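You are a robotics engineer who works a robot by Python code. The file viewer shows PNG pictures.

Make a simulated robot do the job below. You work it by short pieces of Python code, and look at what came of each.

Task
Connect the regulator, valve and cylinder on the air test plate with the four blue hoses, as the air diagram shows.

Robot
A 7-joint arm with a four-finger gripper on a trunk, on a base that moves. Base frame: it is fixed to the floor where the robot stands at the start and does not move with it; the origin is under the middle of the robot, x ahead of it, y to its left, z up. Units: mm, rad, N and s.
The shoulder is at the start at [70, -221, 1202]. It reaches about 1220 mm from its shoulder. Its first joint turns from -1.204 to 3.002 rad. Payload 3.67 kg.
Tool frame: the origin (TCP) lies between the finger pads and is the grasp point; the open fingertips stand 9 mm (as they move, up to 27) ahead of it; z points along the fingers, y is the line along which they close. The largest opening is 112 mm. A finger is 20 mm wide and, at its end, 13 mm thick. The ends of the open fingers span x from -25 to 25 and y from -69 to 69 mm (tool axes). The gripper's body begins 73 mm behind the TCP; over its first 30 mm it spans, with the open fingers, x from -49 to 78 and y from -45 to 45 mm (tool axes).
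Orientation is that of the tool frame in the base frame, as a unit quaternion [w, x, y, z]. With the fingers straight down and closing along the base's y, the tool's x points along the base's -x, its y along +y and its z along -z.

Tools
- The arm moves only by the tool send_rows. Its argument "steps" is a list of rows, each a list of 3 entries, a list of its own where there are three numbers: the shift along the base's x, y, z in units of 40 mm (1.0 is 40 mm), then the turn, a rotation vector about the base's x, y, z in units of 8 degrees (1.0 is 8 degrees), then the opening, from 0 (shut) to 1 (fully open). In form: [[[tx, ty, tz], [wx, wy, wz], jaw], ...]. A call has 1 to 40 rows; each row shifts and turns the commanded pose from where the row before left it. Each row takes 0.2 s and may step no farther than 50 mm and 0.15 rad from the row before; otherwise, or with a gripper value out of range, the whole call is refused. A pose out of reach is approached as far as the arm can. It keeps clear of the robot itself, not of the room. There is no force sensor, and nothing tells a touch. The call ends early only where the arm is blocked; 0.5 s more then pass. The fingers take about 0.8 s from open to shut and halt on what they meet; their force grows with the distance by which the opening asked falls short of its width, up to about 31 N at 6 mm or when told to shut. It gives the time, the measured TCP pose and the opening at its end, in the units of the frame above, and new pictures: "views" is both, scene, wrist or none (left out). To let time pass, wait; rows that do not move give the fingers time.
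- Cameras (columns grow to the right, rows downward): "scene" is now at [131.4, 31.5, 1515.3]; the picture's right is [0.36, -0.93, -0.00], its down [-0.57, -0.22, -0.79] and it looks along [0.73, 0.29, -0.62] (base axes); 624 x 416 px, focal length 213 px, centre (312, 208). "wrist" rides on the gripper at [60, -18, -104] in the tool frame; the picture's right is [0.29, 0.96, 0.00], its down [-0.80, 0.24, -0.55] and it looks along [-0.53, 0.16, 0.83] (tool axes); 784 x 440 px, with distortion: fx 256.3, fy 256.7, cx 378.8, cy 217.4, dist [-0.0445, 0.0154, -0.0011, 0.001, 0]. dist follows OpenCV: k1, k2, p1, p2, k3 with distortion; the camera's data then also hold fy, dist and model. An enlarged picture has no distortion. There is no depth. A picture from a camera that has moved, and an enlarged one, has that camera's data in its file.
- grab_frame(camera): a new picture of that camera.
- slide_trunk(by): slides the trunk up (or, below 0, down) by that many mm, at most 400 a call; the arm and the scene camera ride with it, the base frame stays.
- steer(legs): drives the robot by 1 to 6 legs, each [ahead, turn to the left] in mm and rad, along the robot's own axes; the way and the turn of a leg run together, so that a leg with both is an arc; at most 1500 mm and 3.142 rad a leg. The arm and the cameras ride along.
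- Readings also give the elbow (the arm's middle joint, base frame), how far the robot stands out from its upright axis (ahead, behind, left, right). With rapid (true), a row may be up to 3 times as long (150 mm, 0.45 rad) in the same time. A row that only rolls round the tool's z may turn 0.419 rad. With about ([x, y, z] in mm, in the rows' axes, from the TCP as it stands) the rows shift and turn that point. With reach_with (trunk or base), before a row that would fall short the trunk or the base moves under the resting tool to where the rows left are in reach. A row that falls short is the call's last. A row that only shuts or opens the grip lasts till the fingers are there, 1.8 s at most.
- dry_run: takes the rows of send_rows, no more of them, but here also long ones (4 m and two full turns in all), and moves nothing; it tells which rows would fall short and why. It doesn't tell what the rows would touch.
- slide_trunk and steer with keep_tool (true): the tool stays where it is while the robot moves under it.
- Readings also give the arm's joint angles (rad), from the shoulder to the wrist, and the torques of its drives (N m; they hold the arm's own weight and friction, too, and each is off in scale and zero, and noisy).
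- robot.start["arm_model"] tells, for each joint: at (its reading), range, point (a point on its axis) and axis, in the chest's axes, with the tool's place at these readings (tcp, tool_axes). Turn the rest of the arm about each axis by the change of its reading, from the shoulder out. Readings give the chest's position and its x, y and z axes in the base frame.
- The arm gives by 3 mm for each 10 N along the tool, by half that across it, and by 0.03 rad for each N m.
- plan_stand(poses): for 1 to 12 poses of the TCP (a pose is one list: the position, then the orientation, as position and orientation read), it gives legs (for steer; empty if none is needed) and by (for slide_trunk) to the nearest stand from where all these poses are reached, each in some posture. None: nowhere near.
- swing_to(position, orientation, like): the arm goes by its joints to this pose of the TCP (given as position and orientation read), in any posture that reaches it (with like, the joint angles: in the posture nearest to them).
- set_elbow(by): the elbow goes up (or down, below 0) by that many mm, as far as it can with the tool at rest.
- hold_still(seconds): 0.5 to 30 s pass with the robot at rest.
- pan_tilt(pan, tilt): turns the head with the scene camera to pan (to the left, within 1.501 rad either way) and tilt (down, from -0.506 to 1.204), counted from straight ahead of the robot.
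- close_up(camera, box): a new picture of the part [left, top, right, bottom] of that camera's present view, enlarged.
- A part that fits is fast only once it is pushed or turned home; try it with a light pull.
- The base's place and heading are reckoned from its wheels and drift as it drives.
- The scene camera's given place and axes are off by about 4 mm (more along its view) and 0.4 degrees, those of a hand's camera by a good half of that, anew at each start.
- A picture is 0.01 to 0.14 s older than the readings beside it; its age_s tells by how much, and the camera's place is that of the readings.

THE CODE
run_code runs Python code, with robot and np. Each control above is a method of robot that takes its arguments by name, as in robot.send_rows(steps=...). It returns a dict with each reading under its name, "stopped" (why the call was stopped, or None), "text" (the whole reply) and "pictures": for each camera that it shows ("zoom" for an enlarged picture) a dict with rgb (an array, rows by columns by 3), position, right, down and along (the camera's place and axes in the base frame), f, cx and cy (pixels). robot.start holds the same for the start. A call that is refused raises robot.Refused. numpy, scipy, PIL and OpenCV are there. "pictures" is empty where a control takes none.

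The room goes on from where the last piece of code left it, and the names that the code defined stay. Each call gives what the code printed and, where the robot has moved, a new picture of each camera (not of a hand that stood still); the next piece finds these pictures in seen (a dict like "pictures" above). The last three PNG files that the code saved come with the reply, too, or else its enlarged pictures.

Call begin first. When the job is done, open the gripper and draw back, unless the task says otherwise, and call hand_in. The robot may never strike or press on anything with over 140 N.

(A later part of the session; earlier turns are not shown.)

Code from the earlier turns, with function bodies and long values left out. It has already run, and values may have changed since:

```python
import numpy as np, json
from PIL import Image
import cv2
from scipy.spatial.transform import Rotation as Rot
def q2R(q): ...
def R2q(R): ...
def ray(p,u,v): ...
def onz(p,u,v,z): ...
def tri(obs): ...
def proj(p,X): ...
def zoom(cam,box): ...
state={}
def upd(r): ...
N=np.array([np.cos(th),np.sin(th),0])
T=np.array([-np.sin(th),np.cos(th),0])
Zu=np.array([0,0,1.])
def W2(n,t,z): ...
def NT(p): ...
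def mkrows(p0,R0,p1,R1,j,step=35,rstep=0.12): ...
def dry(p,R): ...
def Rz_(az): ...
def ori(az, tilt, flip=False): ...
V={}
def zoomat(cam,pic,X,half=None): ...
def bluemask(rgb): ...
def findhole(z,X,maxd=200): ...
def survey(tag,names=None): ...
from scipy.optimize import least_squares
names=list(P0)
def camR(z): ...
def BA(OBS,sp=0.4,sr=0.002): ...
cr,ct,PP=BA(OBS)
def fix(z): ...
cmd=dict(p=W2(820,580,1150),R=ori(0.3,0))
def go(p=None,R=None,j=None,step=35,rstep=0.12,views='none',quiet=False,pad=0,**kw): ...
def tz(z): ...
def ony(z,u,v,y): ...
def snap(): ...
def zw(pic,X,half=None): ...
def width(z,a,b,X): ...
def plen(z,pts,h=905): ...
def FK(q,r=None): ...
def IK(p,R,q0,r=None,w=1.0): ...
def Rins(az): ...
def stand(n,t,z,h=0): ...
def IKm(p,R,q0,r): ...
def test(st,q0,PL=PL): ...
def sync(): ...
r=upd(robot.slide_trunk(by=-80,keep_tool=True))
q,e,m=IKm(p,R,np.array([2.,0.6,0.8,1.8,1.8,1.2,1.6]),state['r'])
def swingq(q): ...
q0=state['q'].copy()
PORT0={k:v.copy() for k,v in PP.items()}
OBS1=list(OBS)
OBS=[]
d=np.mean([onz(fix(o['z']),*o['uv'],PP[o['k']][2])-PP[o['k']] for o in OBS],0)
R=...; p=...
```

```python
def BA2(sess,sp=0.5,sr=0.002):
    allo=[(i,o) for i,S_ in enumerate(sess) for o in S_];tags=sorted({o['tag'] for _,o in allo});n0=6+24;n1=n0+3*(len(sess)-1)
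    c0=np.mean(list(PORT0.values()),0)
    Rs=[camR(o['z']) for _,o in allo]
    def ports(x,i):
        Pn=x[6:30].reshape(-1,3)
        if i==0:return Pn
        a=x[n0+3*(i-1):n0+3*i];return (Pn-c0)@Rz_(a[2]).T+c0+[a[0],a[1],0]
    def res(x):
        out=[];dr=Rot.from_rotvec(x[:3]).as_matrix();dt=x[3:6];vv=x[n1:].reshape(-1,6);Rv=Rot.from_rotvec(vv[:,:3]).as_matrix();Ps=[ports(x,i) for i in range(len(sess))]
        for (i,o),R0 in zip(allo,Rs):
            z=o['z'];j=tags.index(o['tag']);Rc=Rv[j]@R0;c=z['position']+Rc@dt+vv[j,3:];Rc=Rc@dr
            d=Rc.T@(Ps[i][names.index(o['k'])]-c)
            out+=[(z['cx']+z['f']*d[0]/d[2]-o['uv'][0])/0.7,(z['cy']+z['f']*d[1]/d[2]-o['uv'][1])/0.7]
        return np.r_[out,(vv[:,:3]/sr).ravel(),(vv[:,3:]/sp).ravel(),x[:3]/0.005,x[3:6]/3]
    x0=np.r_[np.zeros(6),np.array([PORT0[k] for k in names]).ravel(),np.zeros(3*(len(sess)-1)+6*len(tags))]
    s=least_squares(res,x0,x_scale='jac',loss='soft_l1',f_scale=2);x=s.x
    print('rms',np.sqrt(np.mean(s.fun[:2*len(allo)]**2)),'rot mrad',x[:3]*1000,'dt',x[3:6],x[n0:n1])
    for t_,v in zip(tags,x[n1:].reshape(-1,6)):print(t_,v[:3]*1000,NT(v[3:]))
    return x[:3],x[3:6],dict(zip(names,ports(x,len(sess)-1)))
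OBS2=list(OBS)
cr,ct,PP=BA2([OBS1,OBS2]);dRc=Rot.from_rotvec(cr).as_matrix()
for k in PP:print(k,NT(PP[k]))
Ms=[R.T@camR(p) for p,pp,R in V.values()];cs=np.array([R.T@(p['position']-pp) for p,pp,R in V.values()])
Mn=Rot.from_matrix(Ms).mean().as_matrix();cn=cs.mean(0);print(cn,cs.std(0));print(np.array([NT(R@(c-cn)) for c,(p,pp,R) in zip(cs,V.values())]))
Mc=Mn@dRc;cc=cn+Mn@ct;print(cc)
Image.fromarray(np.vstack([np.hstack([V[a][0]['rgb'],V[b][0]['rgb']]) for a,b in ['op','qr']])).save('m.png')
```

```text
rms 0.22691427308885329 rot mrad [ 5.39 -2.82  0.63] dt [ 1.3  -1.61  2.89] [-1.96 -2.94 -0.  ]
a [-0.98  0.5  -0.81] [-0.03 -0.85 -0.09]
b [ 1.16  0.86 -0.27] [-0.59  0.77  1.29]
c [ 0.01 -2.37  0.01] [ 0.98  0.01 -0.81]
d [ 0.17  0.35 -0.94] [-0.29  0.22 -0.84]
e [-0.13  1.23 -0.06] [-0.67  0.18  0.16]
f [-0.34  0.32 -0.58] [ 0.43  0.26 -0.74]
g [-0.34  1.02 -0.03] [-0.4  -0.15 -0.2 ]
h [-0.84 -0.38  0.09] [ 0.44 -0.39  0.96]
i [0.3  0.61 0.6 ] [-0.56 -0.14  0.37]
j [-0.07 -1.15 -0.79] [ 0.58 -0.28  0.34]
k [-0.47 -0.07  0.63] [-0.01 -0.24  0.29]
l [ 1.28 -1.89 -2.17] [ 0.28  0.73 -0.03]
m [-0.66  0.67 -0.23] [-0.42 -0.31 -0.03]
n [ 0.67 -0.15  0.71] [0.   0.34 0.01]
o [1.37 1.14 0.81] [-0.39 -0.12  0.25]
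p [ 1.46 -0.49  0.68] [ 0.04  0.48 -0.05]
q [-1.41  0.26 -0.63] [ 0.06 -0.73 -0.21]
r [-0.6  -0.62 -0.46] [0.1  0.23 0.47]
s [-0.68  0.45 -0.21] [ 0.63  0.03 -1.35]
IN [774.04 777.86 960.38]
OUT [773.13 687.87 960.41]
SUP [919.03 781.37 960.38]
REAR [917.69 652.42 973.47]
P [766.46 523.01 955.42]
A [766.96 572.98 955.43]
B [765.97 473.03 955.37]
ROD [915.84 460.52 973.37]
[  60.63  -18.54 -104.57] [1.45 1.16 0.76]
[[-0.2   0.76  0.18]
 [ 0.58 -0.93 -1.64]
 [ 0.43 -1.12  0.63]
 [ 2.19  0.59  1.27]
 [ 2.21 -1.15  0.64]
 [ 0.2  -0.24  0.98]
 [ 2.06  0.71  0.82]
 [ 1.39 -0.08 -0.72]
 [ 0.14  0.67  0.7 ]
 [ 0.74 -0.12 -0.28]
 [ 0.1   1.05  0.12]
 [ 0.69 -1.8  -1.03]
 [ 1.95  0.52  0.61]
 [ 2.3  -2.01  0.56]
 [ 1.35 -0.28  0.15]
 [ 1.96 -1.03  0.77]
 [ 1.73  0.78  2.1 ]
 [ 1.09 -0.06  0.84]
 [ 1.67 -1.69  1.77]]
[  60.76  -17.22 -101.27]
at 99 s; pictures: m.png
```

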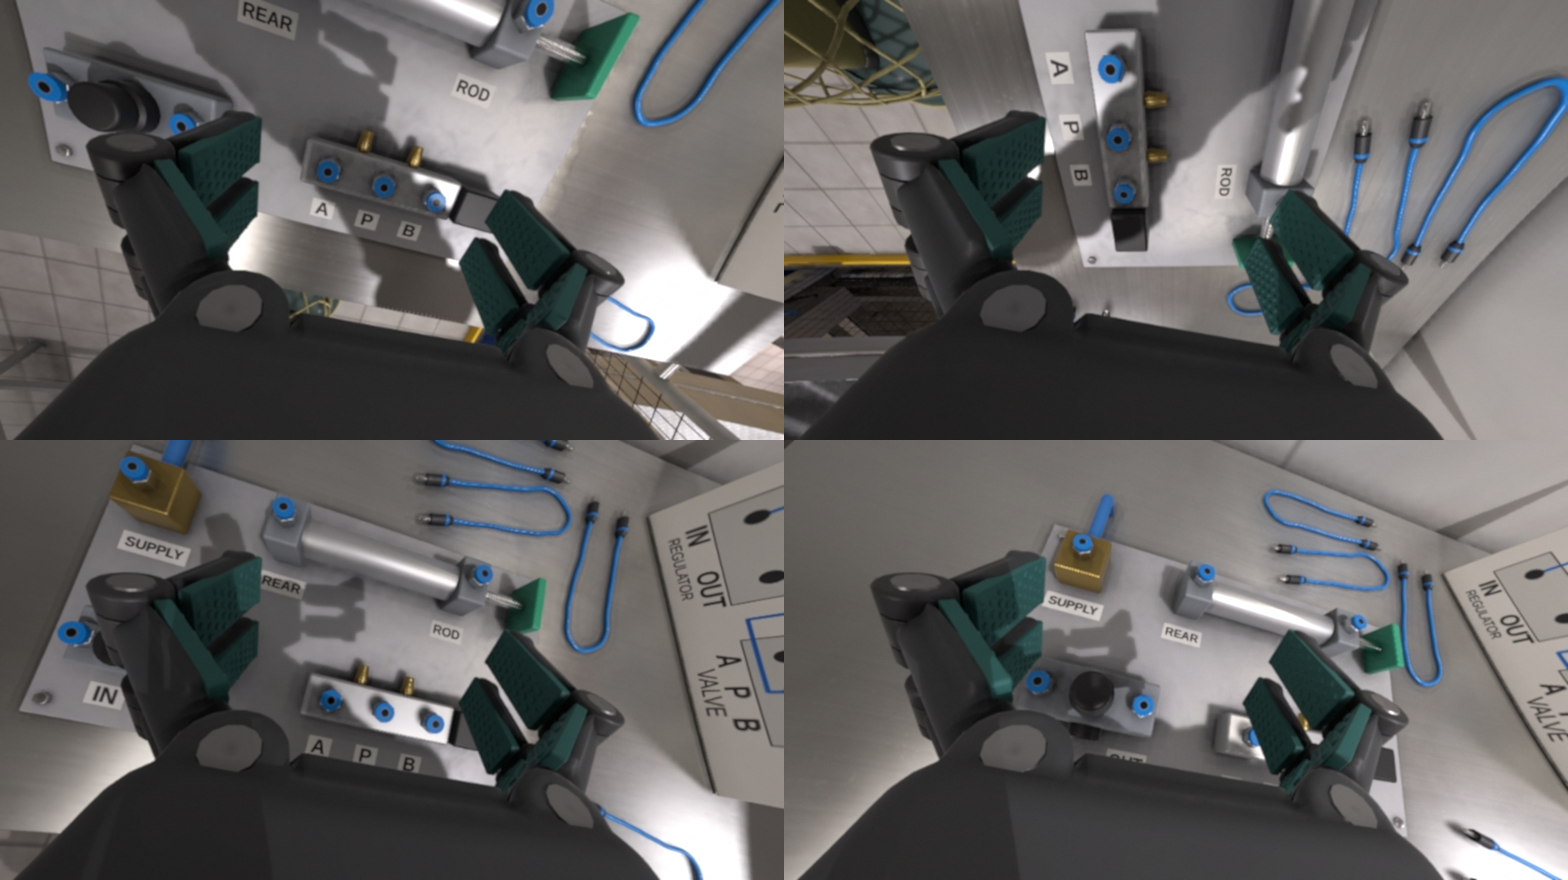

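```python
A_=np.vstack([np.hstack([R,np.eye(3)]) for p,pp,R in V.values()]);b_=np.concatenate([p['position']-pp for p,pp,R in V.values()])
x=np.linalg.lstsq(A_,b_,rcond=None)[0];cn=x[:3];bias=x[3:];print(cn,bias,(A_@x-b_).std())
cc=cn+Mn@ct;print(cc)
def toolpose(pic):
    R=camR(pic)@Mn.T;return pic['position']-R@cn,R
go(W2(700,560,1120),ori(np.pi,-0.3));go(W2(680,400,1100),ori(2.2,0))
tipg=W2(657,261.6,909);azg=np.arctan2(40.9,11.8)
def grasp_pose(tip,az,z):
    R=ori(az,0);p=np.array(tip)+R[:,0]*40.5;p[2]=z;return p,R
p,R=grasp_pose(tipg,azg,1000);go(p,R,j=0.5)
p,R=grasp_pose(tipg,azg,965);go(p-R[:,0]*25,R,j=0.5)
pic=snap();Ha=zw(pic,tipg+20*R[:,0],80)
```

```text
[  60.77  -18.31 -103.39] [ 0.96 -0.55  1.5 ] 0.8171699590192788
[  60.9   -17.   -100.09]
at [ 700.11  560.76 1120.2 ] err [0.11 0.76 0.2 ] rerr [-2.  3.  4.] gap 112.1 q [2.19 0.73 1.03 1.98 1.67 1.18 1.15] elb [ 376.  169. 1442.]
at [ 680.86  399.36 1098.2 ] err [ 0.86 -0.64 -1.8 ] rerr [ 3.  1. -1.] gap 112.1 q [2.23 0.92 0.9  1.86 1.91 1.36 1.71] elb [ 320.   95. 1412.]
at [648.79 221.51 999.4 ] err [ 3.02 -1.18 -0.6 ] rerr [ 1. -1.  5.] gap 55.4 q [2.24 1.18 0.73 1.83 1.76 1.31 2.37] elb [ 227.   22. 1341.]
at [653.32 245.43 964.6 ] err [ 0.61 -1.27 -0.4 ] rerr [3. 3. 2.] gap 55.4 q [2.18 1.13 0.72 1.84 1.75 1.23 2.41] elb [ 249.   34. 1340.]
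at 107 s; pictures: scene, wrist, 251_zoom.png
```

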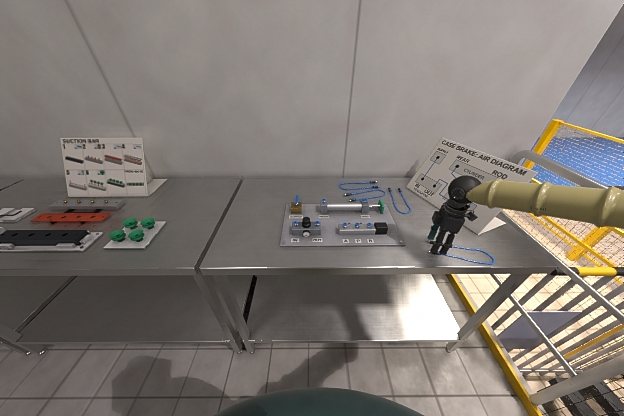

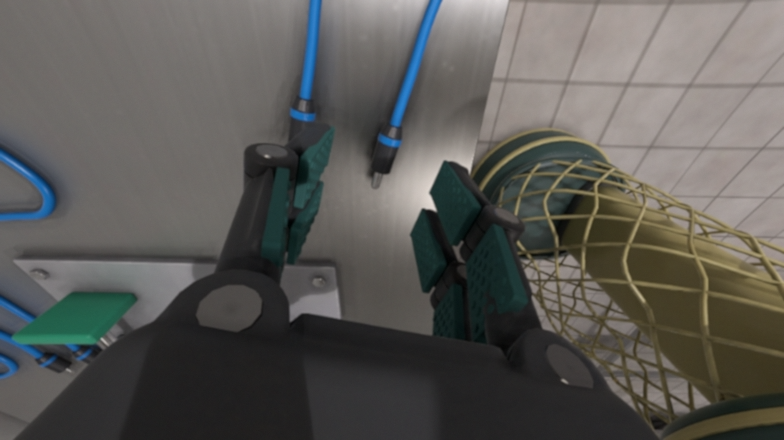

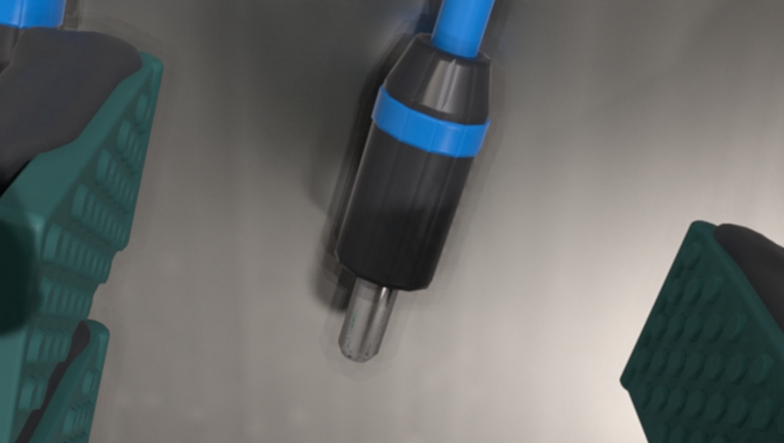

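```python
from scipy.ndimage import map_coordinates,gaussian_filter
DIM=dict(rs=3.05,rb=6.75,rr=7.1,sf=13.5,s1=32.0,s2=36.0)
def projN(z,X):
    d=X-z['position'];zz=d@z['along'];return np.c_[z['cx']+z['f']*(d@z['right'])/zz,z['cy']+z['f']*(d@z['down'])/zz]
def model_pts(z,tip,d,D,parts=None):
    # d: unit vector toward the tip. returns list of (name,pts2d)
    v=z['position']-tip;v=v-(v@d)*d;L=np.linalg.norm(v);e1=v/L;e2=np.cross(d,e1);out=[]
    def sil(nm,r,s0,s1,n):
        c=r/L;s_=np.sqrt(1-c*c);ss=np.linspace(s0,s1,n)
        for sg in(1,-1):out.append((nm+('+' if sg>0 else '-'),projN(z,tip-ss[:,None]*d+r*(c*e1+sg*s_*e2))))
    def arc(nm,r,s,n,a=1.15):
        an=np.linspace(-a,a,n);out.append((nm,projN(z,tip-s*d+r*(np.cos(an)[:,None]*e1+np.sin(an)[:,None]*e2))))
    sil('stem',D['rs'],2.5,D['sf']-4,8);sil('body',D['rb'],D['sf']+1.5,D['s1']-2,14);sil('ring',D['rr'],D['s1']+.7,D['s2']-.7,5)
    arc('r1',D['rr'],D['s1'],14);arc('r2',D['rr'],D['s2'],14);arc('front',D['rb'],D['sf'],14)
    return [o for o in out if parts is None or o[0] in parts]
def edges(z,P,w):
    if 'g' not in z: z['g']=[gaussian_filter(np.sqrt(z['rgb'][...,c].astype(float)),0.8) for c in range(3)]
    t_=np.gradient(P,axis=0);t_/=np.linalg.norm(t_,axis=1)[:,None];n_=np.c_[-t_[:,1],t_[:,0]];ks=np.arange(-w,w+.01,.25)
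    Q=P[:,None]+ks[None,:,None]*n_[:,None];G=0
    for g in z['g']:
        G=G+np.gradient(map_coordinates(g,[Q[...,1]-.5,Q[...,0]-.5],order=1,mode='nearest'),axis=1)**2
    G=np.sqrt(G)*np.exp(-.5*(ks/(1.2*w))**2);i=G.argmax(1);H,W_=z['g'][0].shape
    ok=(P[:,0]>3)&(P[:,0]<W_-3)&(P[:,1]>3)&(P[:,1]<H-3)
    return P+ks[i][:,None]*n_,n_,ok*np.minimum(1,G.max(1)/0.08)
def dirv(az,el):return np.cos(el)*(np.cos(az)*N+np.sin(az)*T)+np.sin(el)*Zu
def fitplug(zs,tip,d,prior=None,dims=(),parts=None,ws=(14,9,6,4,3,3),shift=0.0):
    tip=np.array(tip,float);d=np.array(d,float);D=dict(DIM);sh=np.zeros((len(zs),3))
    for w in ws:
        E=[[edges(z,P,w) for _,P in model_pts(z,tip+s_,d,D,parts)] for z,s_ in zip(zs,sh)]
        def un(x):
            D2=dict(D);D2.update({k:D[k]+x[6+i] for i,k in enumerate(dims)});dd=Rot.from_rotvec(x[3:6]).apply(d)
            return tip-25*d+x[:3]+25*dd,dd,D2,(x[6+len(dims):].reshape(-1,3) if shift else sh)
        def f(x):
            t2,d2,D2,s2=un(x);o=[[x[3:6]@d*100]]
            for z,Ez,s_ in zip(zs,E,s2):
                for (_,P),(Q,n_,wt) in zip(model_pts(z,t2+s_,d2,D2,parts),Ez):
                    e=((P-Q)*n_).sum(1);o.append(wt*np.sign(e)*np.sqrt(np.log1p(e*e)))
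            if shift:o.append((s2/shift).ravel())
            if prior:o.append(prior(t2,d2))
            return np.concatenate(o)
        s=least_squares(f,np.r_[np.zeros(6+len(dims)),sh.ravel() if shift else []],x_scale='jac');tip,d,D,sh=un(s.x)
    return tip,d,D,sh
def overlay(z,tip,d,D=None,extra=()):
    im=np.ascontiguousarray(z['rgb']).copy();im=(255*(im/255.)**0.7).astype(np.uint8)
    for _,P in model_pts(z,tip,d,D or DIM):
        for u,v in P:cv2.circle(im,(int(u),int(v)),1,(255,40,0),-1)
    for X in [tip,*extra]:
        u,v=proj(z,X);cv2.drawMarker(im,(int(u),int(v)),(255,255,0),cv2.MARKER_CROSS,10,1)
    return im
def save(ims,name='m.png',cols=2):
    H=max(i.shape[0] for i in ims);W_=max(i.shape[1] for i in ims)
    ims=[np.pad(i,((0,H-i.shape[0]),(0,W_-i.shape[1]),(0,0))) for i in ims];cols=min(cols,len(ims))
    while len(ims)%cols:ims.append(np.zeros_like(ims[0]))
    Image.fromarray(np.vstack([np.hstack(ims[i:i+cols]) for i in range(0,len(ims),cols)])).save(name)
Hs=[Ha]
for p_,R_ in [(W2(700,240,975),ori(azg+0.7,-0.35)),(W2(665,215,975),ori(azg+0.0,0.25))]:
    go(p_,R_,j=0.9);pic=snap();Hs.append(zw(pic,tipg+20*R[:,0],80))
save([overlay(z,tipg,dirv(azg,0)) for z in Hs])
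```

```text
at [699.71 239.45 973.3 ] err [-0.29 -0.55 -1.7 ] rerr [-3.  5. -4.] gap 100.9 q [2.19 0.99 0.67 1.85 1.45 1.26 1.94] elb [ 300.   71. 1372.]
at [664.07 215.8  973.9 ] err [-0.93  0.8  -1.1 ] rerr [1. 3. 2.] gap 100.9 q [2.17 1.24 0.76 1.75 1.93 1.16 2.19] elb [ 206.   13. 1310.]
at 112 s; pictures: scene, wrist, m.png
```

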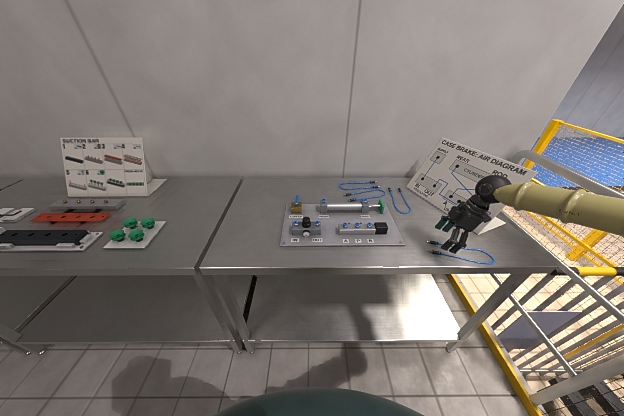

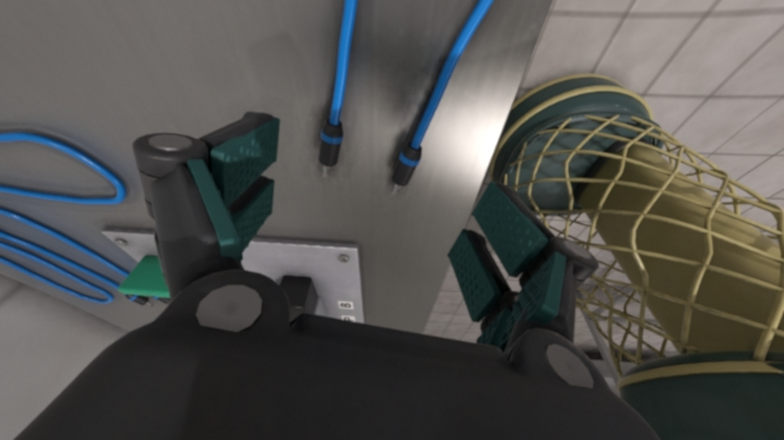

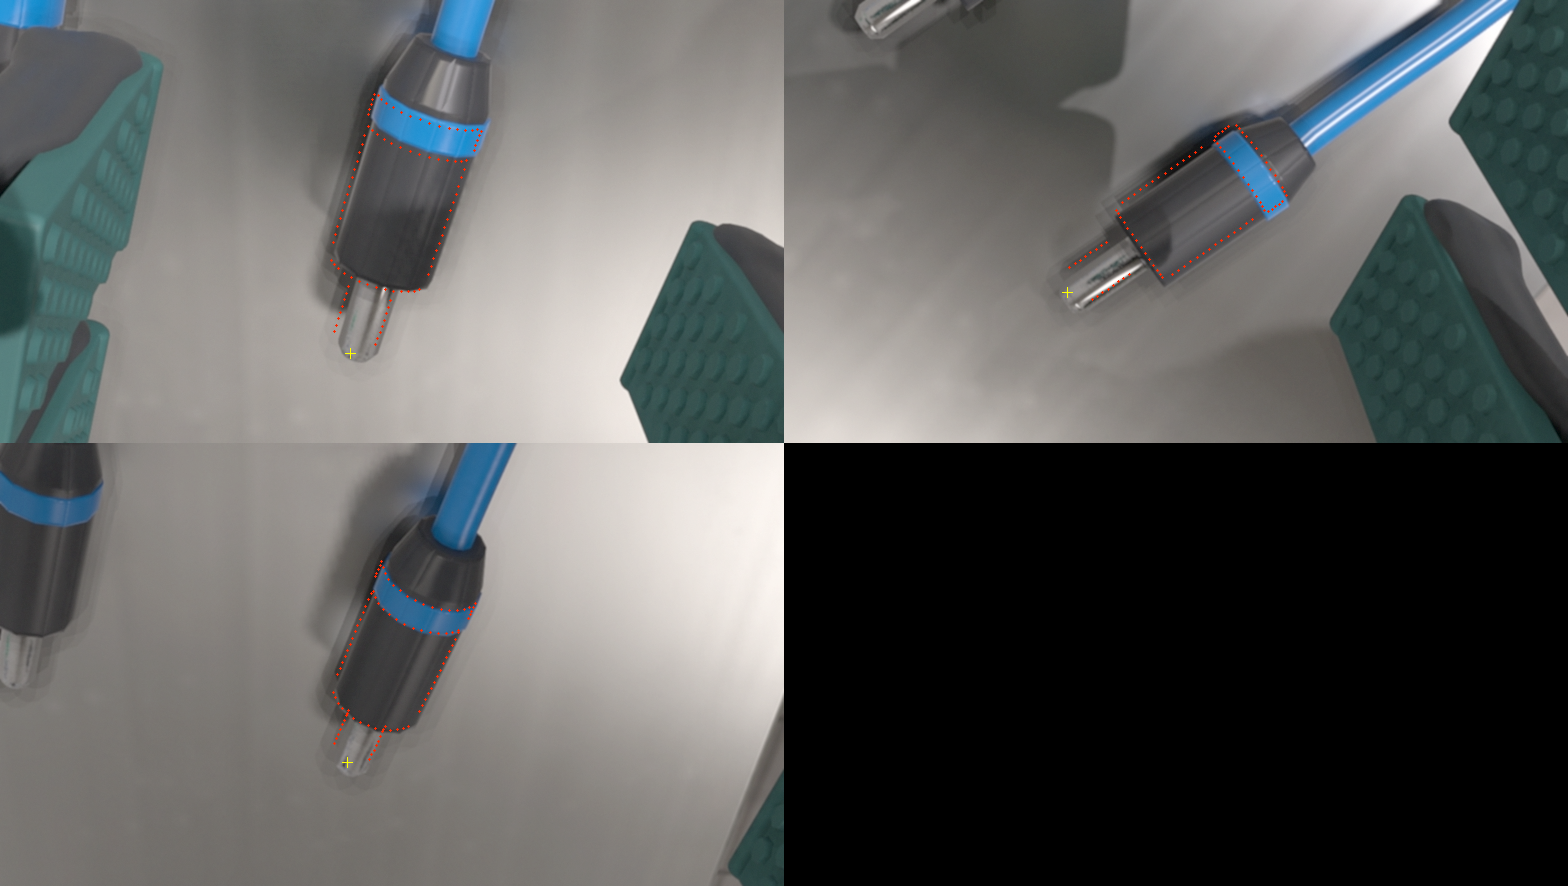

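```python
tip,d,D,sh=fitplug(Hs,tipg,dirv(azg,0),dims=('rs','rb','rr','s1','s2'),shift=0.4)
def azel(d):d=NT(d);return np.arctan2(d[1],d[0]),np.arcsin(d[2])
print(NT(tip),azel(d),D,sh,'ring z',(tip-34*d)[2])
save([overlay(z,tip+s_,d,D) for z,s_ in zip(Hs,sh)])
```

```text
[656.37 261.91 908.83] (np.float64(1.2928344045821463), np.float64(-0.008718090077970395)) {'rs': np.float64(2.756377814161161), 'rb': np.float64(6.80239202422671), 'rr': np.float64(7.17459462583927), 'sf': 13.5, 's1': np.float64(32.258379854987645), 's2': np.float64(36.39451760500977)} [[-0.24 -0.78  0.49]
 [-0.07  0.65 -0.21]
 [ 0.32  0.13 -0.28]] ring z 909.1311153516955
at 112 s; pictures: m.png
```

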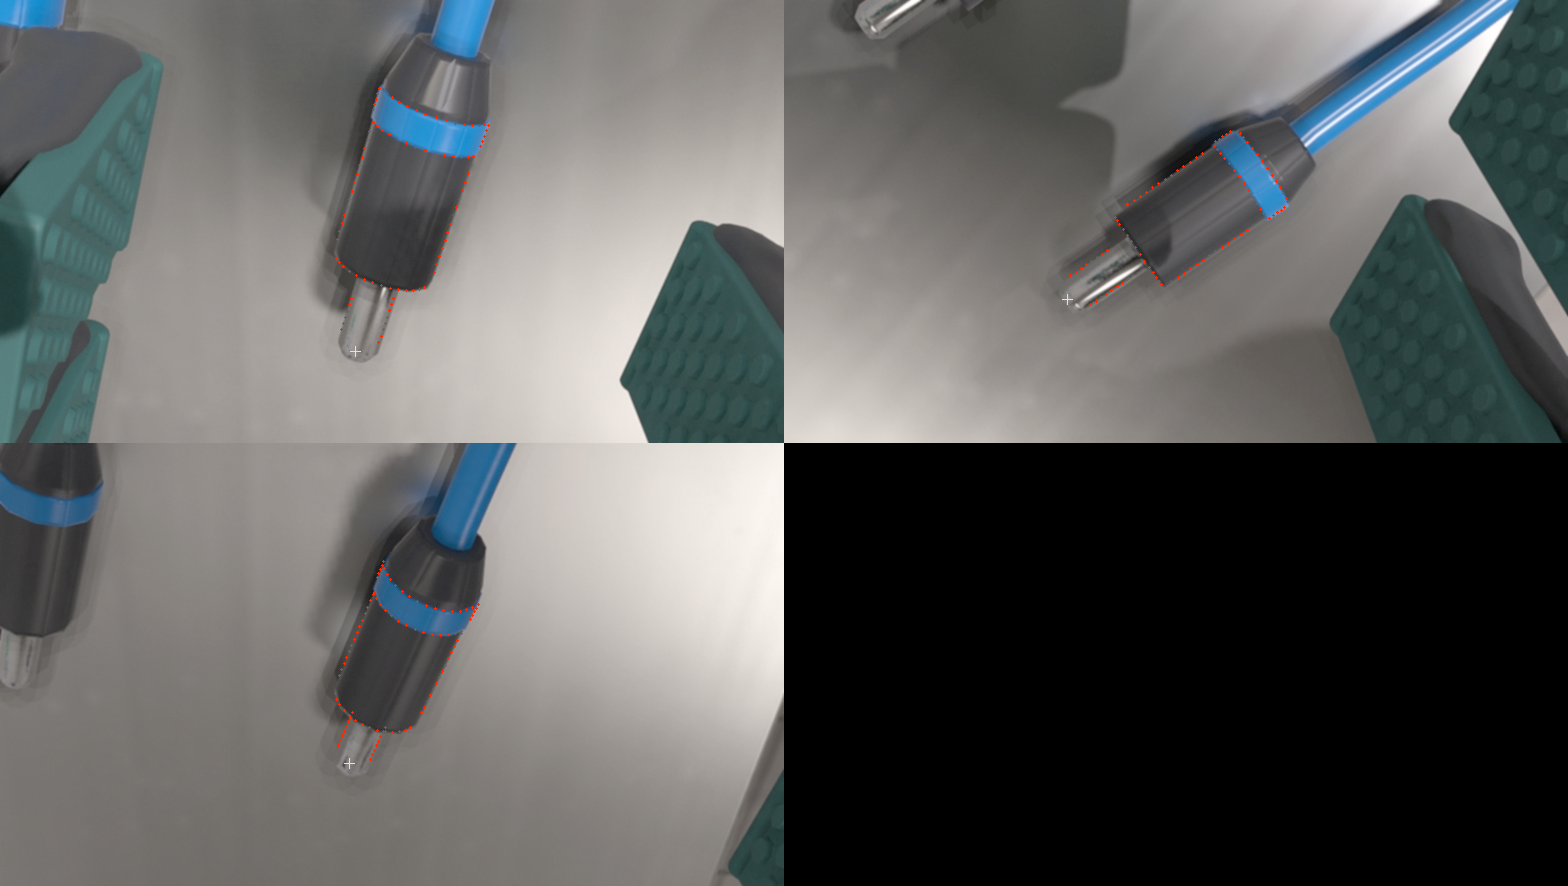

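```python
DIM.update(rs=2.95,rb=6.85,rr=7.15,s1=32.2,s2=36.3)
def grasp_pose(tip,az,z):
    R=ori(az,0);p=np.array(tip)+R[:,0]*41;p[2]=z;return p,R
tipg=tip.copy();azg=azel(d)[0]
p,R=grasp_pose(tipg,azg,965);go(p,R,j=0.3)
def look(tip,d,level=True,half=75,parts=None):
    pic=snap();z=zw(pic,tip-20*d,half);tp,tR=toolpose(pic)
    pr=(lambda t2,d2:np.array([d2[2]/0.004,(t2[2]-tip[2])/0.7])) if level else None
    t2,d2,_,_=fitplug([z],tip,d,prior=pr,parts=parts)
    print('tool',NT(tp),'tip',NT(t2),np.round(azel(d2),3),'| in tool',tR.T@(t2-tp),np.round(tR.T@d2,3))
    return z,t2,d2,tp,tR
ims=[]
for zz in(945,934):
    p,R=grasp_pose(tipg,azg,zz);go(p,R,step=8)
    z,t2,d2,tp,tR=look(tipg,dirv(azg,0));ims.append(overlay(z,t2,d2))
save(ims)
```

```text
at [644.69 222.6  966.2 ] err [-0.43  0.11  1.2 ] rerr [ 7.  1. -3.] gap 33.7 q [2.21 1.17 0.69 1.84 1.74 1.25 2.38] elb [ 228.   23. 1332.]
at [644.13 220.85 943.7 ] err [-0.99 -1.64 -1.3 ] rerr [ 7.  4. -3.] gap 33.7 q [2.19 1.16 0.68 1.83 1.73 1.21 2.38] elb [ 237.   28. 1329.]
tool [645.96 221.38 945.44] tip [657.27 261.01 908.8 ] [ 1.29 -0.  ] | in tool [-41.06   0.03  36.81] [-1.    0.01  0.01]
at [645.47 222.25 933.9 ] err [ 0.36 -0.24 -0.1 ] rerr [ 7.  4. -3.] gap 33.7 q [2.17 1.16 0.67 1.83 1.73 1.19 2.38] elb [ 240.   26. 1328.]
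tool [644.52 221.91 934.61] tip [655.46 261.08 908.47] [ 1.29 -0.  ] | in tool [-40.51   0.19  26.39] [-1.   -0.    0.01]
at 116 s; pictures: scene, wrist, m.png
```

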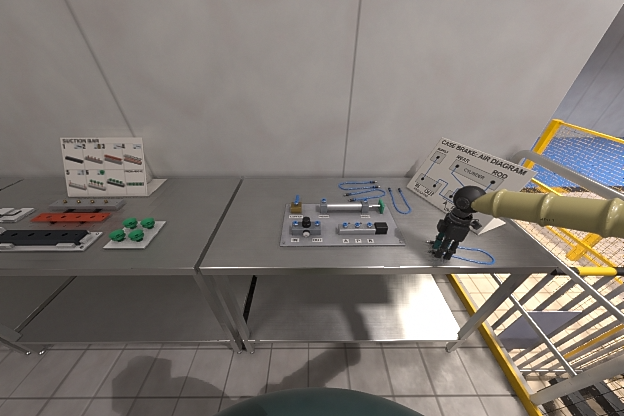

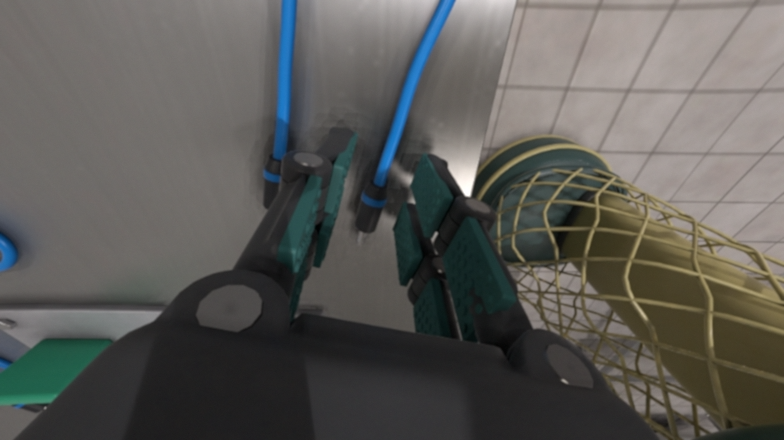

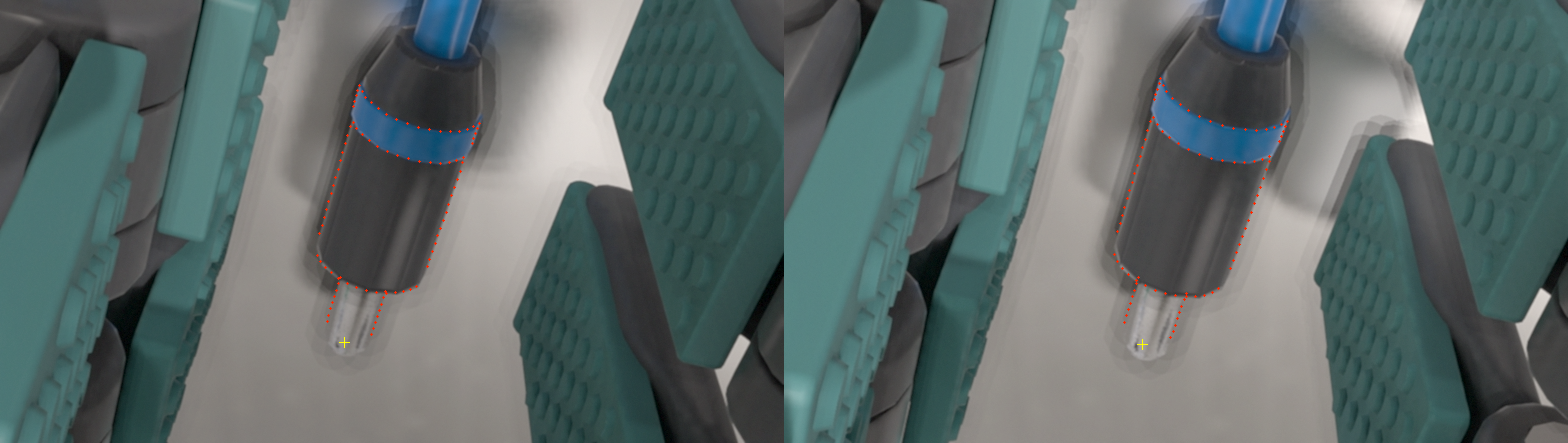

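```python
ims=[]
for zz in(931,929.5,928.5):
    p,R=grasp_pose(tipg,azg,zz);go(p,R,step=8)
    z,t2,d2,tp,tR=look(tipg,dirv(azg,0));ims.append(overlay(z,t2,d2));print(state['r']['joint torques'])
save(ims[-2:])
```

```text
at [645.12 222.48 931.5 ] err [ 0.  -0.   0.5] rerr [ 7.  4. -3.] gap 33.7 q [2.17 1.16 0.67 1.83 1.72 1.19 2.38] elb [ 239.   29. 1326.]
tool [646.71 221.72 931.55] tip [656.39 260.64 908.3 ] [ 1.32 -0.  ] | in tool [-39.94   1.37  23.5 ] [-1.    0.03  0.01]
[32.44, -19.77, 18.06, -3.49, 0.2, -0.01, 0.04]
at [646.17 222.81 928.6 ] err [ 1.06  0.32 -0.9 ] rerr [ 7.  4. -3.] gap 33.7 q [2.16 1.15 0.67 1.83 1.72 1.18 2.38] elb [ 242.   28. 1328.]
tool [646.57 221.01 930.55] tip [656.91 260.02 908.77] [ 1.29 -0.  ] | in tool [-40.23   0.74  22.  ] [-1.   -0.    0.01]
[32.71, -20.47, 17.95, -3.04, 0.01, 0.06, -0.06]
at [644.88 222.64 928.5 ] err [-0.24  0.15  0.  ] rerr [ 7.  4. -3.] gap 33.7 q [2.16 1.16 0.67 1.83 1.72 1.18 2.38] elb [ 241.   26. 1328.]
tool [644.82 220.58 929.16] tip [656.48 264.83 907.37] [1.29 0.  ] | in tool [-45.64   0.96  22.01] [-1. -0.  0.]
[32.36, -20.79, 17.95, -3.19, 0.18, -0.05, -0.1]
at 119 s; pictures: scene, wrist, m.png
```

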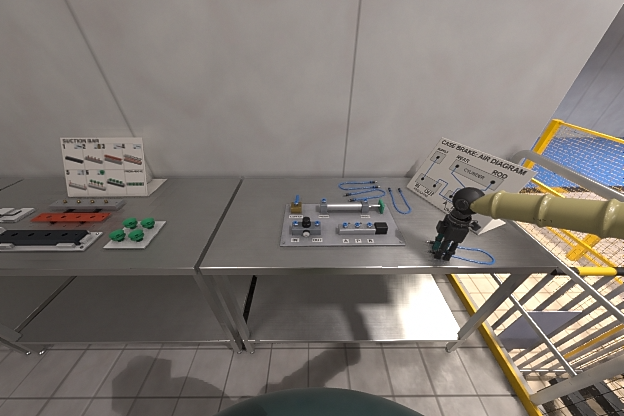

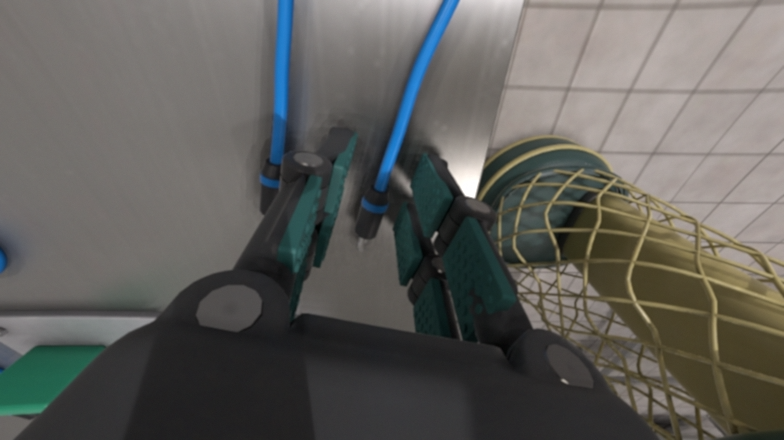

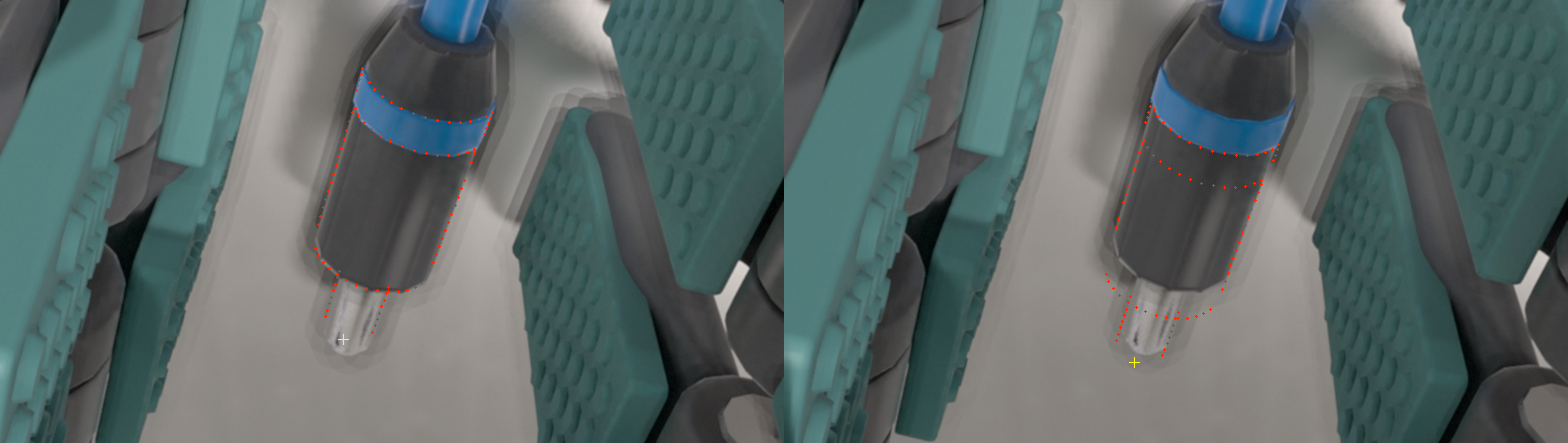

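```python
go(j=0.18,pad=2);go(j=0.0,pad=3)
pic=snap();tp,tR=toolpose(pic);Zg=zw(pic,tp+tR@[-22,0,21],75)
print(state['gap'])
go(cmd['p']+30*Zu,step=8)
pic=snap();tp,tR=toolpose(pic);Zg2=zw(pic,tp+tR@[-22,0,21],75)
print(state['gap'])
save([overlay(tz(z),np.array([-40.3,0,20.8]),np.array([-1.,0,0])) for z in(Zg,Zg2)])
```

```text
at [646.2  221.69 927.3 ] err [ 1.09 -0.8  -1.2 ] rerr [-3.  3. -4.] gap 19.4 q [2.16 1.15 0.67 1.83 1.72 1.18 2.39] elb [ 243.   28. 1327.]
at [646.03 221.55 927.2 ] err [ 0.91 -0.94 -1.3 ] rerr [-3.  3. -4.] gap 13.9 q [2.16 1.15 0.67 1.83 1.72 1.18 2.39] elb [ 243.   28. 1327.]
13.9
at [645.12 222.48 956.9 ] err [ 0.  -0.  -1.6] rerr [-1.  4. -4.] gap 13.9 q [2.2  1.17 0.69 1.84 1.73 1.24 2.38] elb [ 235.   23. 1328.]
13.9
at 124 s; pictures: scene, wrist, m.png
```

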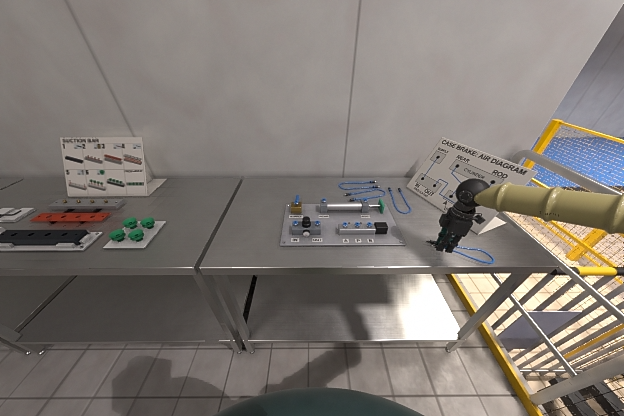

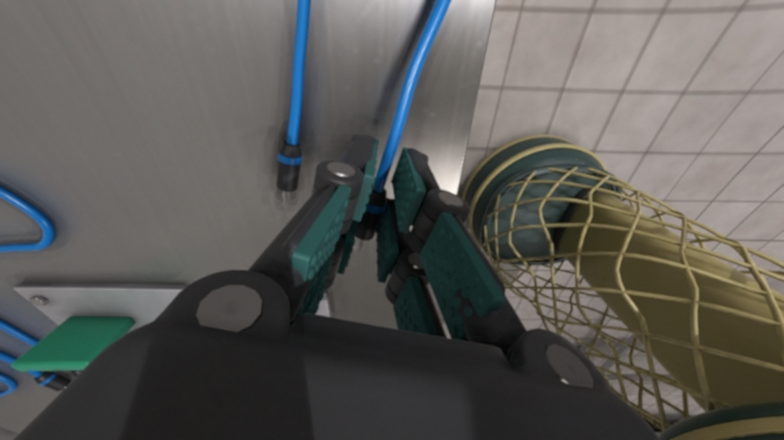

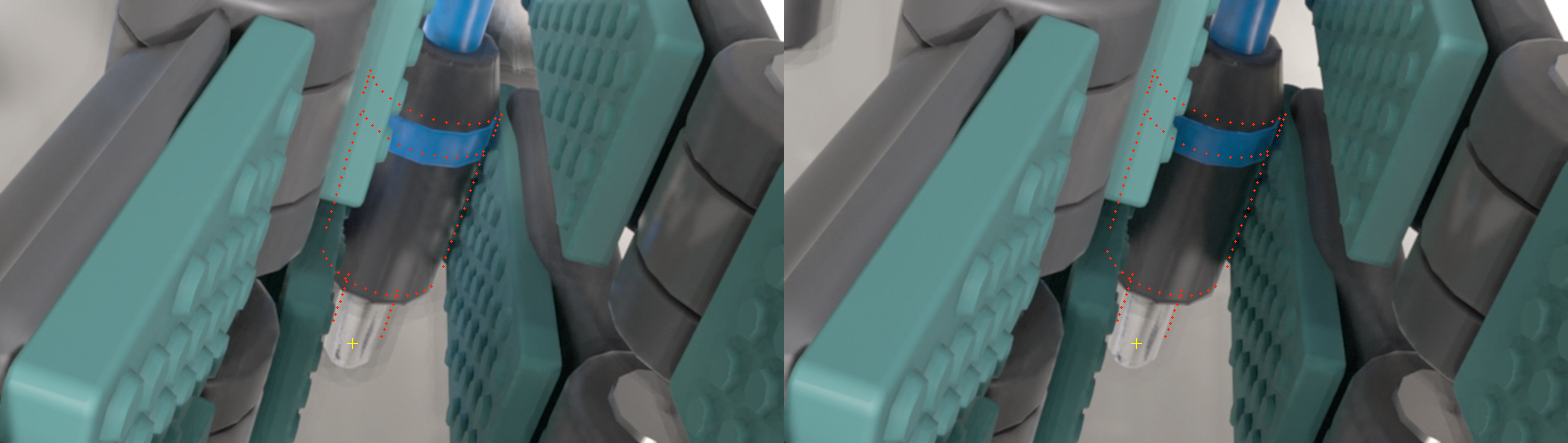

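```python
def scene(X=None,half=100):
    pic=robot.grab_frame(camera='scene')['pictures']['scene']
    return zoomat('scene',pic,state['p'] if X is None else X,half)
go(W2(700,230,1100),step=20);snap();A1=scene(W2(700,200,1000),90)
go(W2(740,300,1250),ori(2.2,0),step=20);snap();A2=scene(W2(720,250,1080),120)
save([A1['rgb'],A2['rgb']])
```

```text
at [ 699.39  229.17 1100.5 ] err [-0.61 -0.83  0.5 ] rerr [-1.  4. -4.] gap 13.9 q [2.31 1.06 0.77 1.69 1.9  1.41 2.31] elb [ 256.   51. 1388.]
at [ 738.71  299.96 1251.7 ] err [-1.29 -0.04  1.7 ] rerr [-9.  5. -4.] gap 13.9 q [2.33 0.9  0.95 1.54 2.01 1.61 1.44] elb [ 300.  107. 1445.]
at 130 s; pictures: scene, wrist, m.png
```

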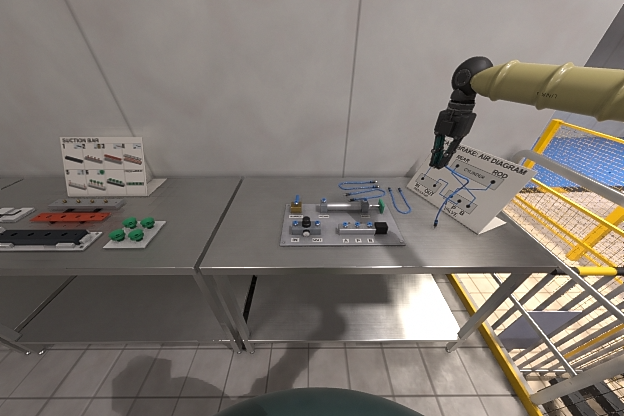

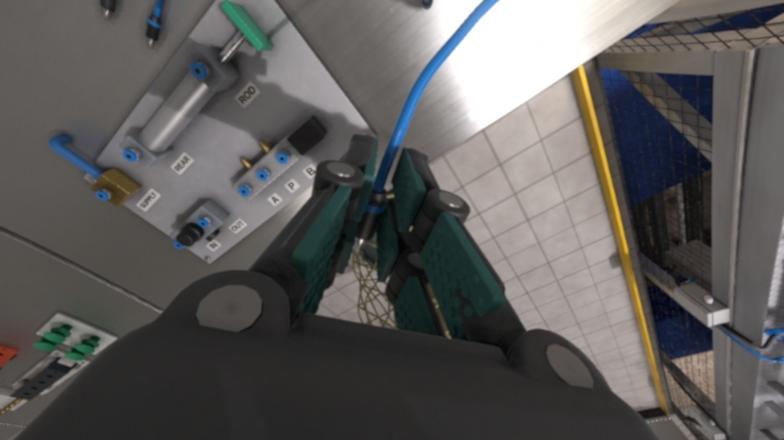

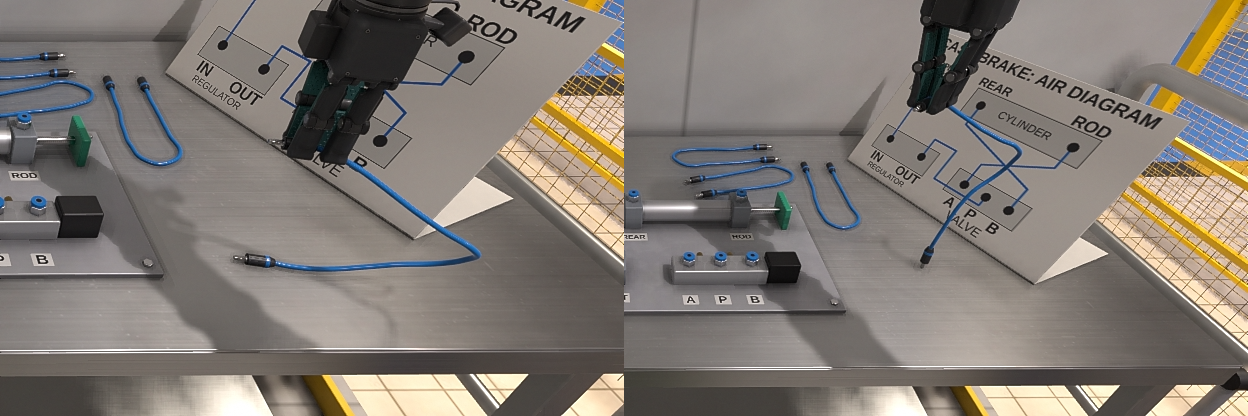

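```python
go(W2(720,400,1350),ori(2.6,0),step=20)
go(W2(720,560,1330),ori(np.pi,-0.5),step=20,rstep=0.08);snap();A1=scene(state['p']-100*Zu,130)
go(W2(740,620,1250),Rins(0),step=20,rstep=0.08);robot.hold_still(seconds=2);pic=snap();A2=scene(state['p'],130)
save([A1['rgb'],A2['rgb']])
```

```text
at [ 717.4   398.48 1349.4 ] err [-2.6  -1.52 -0.6 ] rerr [-2.  0.  1.] gap 13.9 q [2.37 0.79 1.08 1.53 2.1  1.71 1.18] elb [ 318.  145. 1486.]
at [ 719.7   560.34 1328.9 ] err [-0.3   0.34 -1.1 ] rerr [-7. -2. -1.] gap 13.9 q [2.38 0.73 1.15 1.87 1.73 1.31 1.07] elb [ 330.  173. 1506.]
at [ 738.91  620.72 1249.1 ] err [-1.09  0.72 -0.9 ] rerr [-0.  1. -2.] gap 13.9 q [2.14 0.67 1.   2.25 0.17 1.41 1.99] elb [ 404.  190. 1437.]
at 145 s; pictures: scene, wrist, m.png
```

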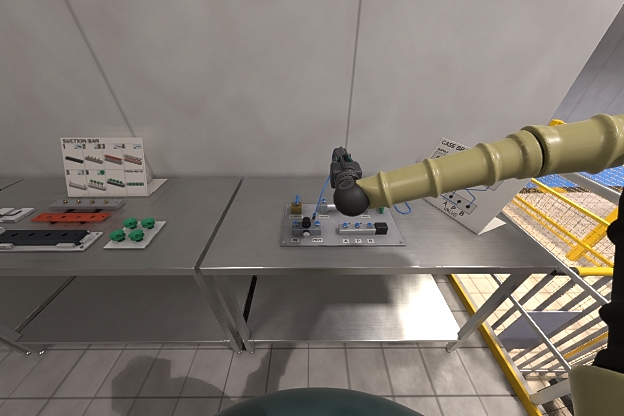

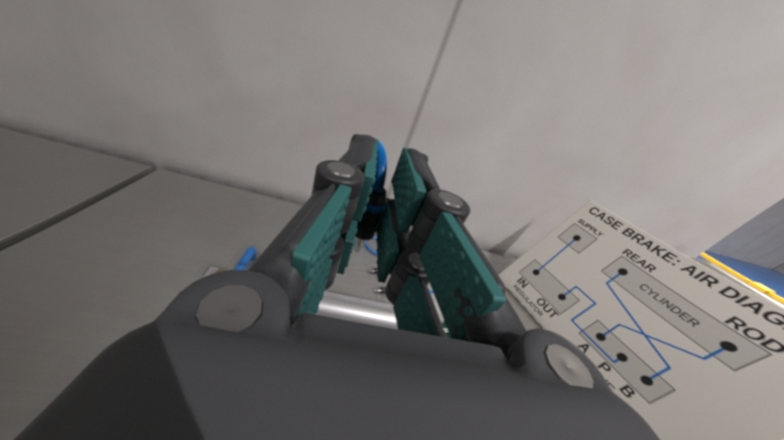

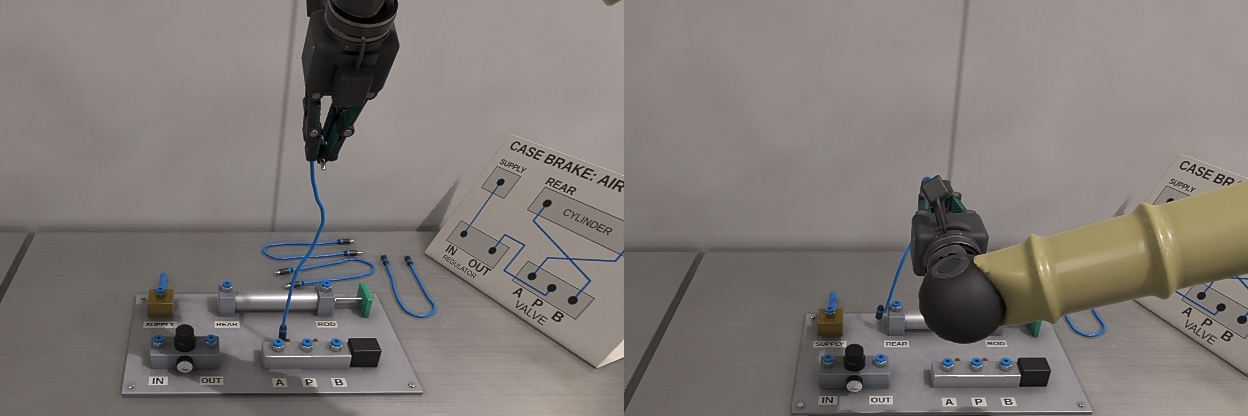

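```python
def inhand():
    pic=snap();z=zoom('wrist',[372-66,222-37,372+66,222+37]);return fix(z),pic
z,pic=inhand();i1=overlay(tz(z),np.array([-41.2,0,20.3]),np.array([-1.,0,0]))
i0=overlay(tz(Zg2),np.array([-41.2,0,20.3]),np.array([-1.,0,0]))
R=Rins(0.7);print(dry(W2(700,720,1300),R))
go(W2(700,720,1300),R,step=20,rstep=0.08);robot.hold_still(seconds=2);A2=scene(state['p']-80*Zu,130);A3=scene(state['p'],52)
save([i0,i1,A2['rgb'],A3['rgb']])
```

```text
every row is in reach
at [ 700.15  720.21 1302.4 ] err [0.15 0.21 2.4 ] rerr [-4.  4. -8.] gap 13.9 q [ 2.15  0.8   1.09  2.24 -0.07  0.65  2.02] elb [ 365.  142. 1421.]
at 154 s; pictures: scene, wrist, m.png
```

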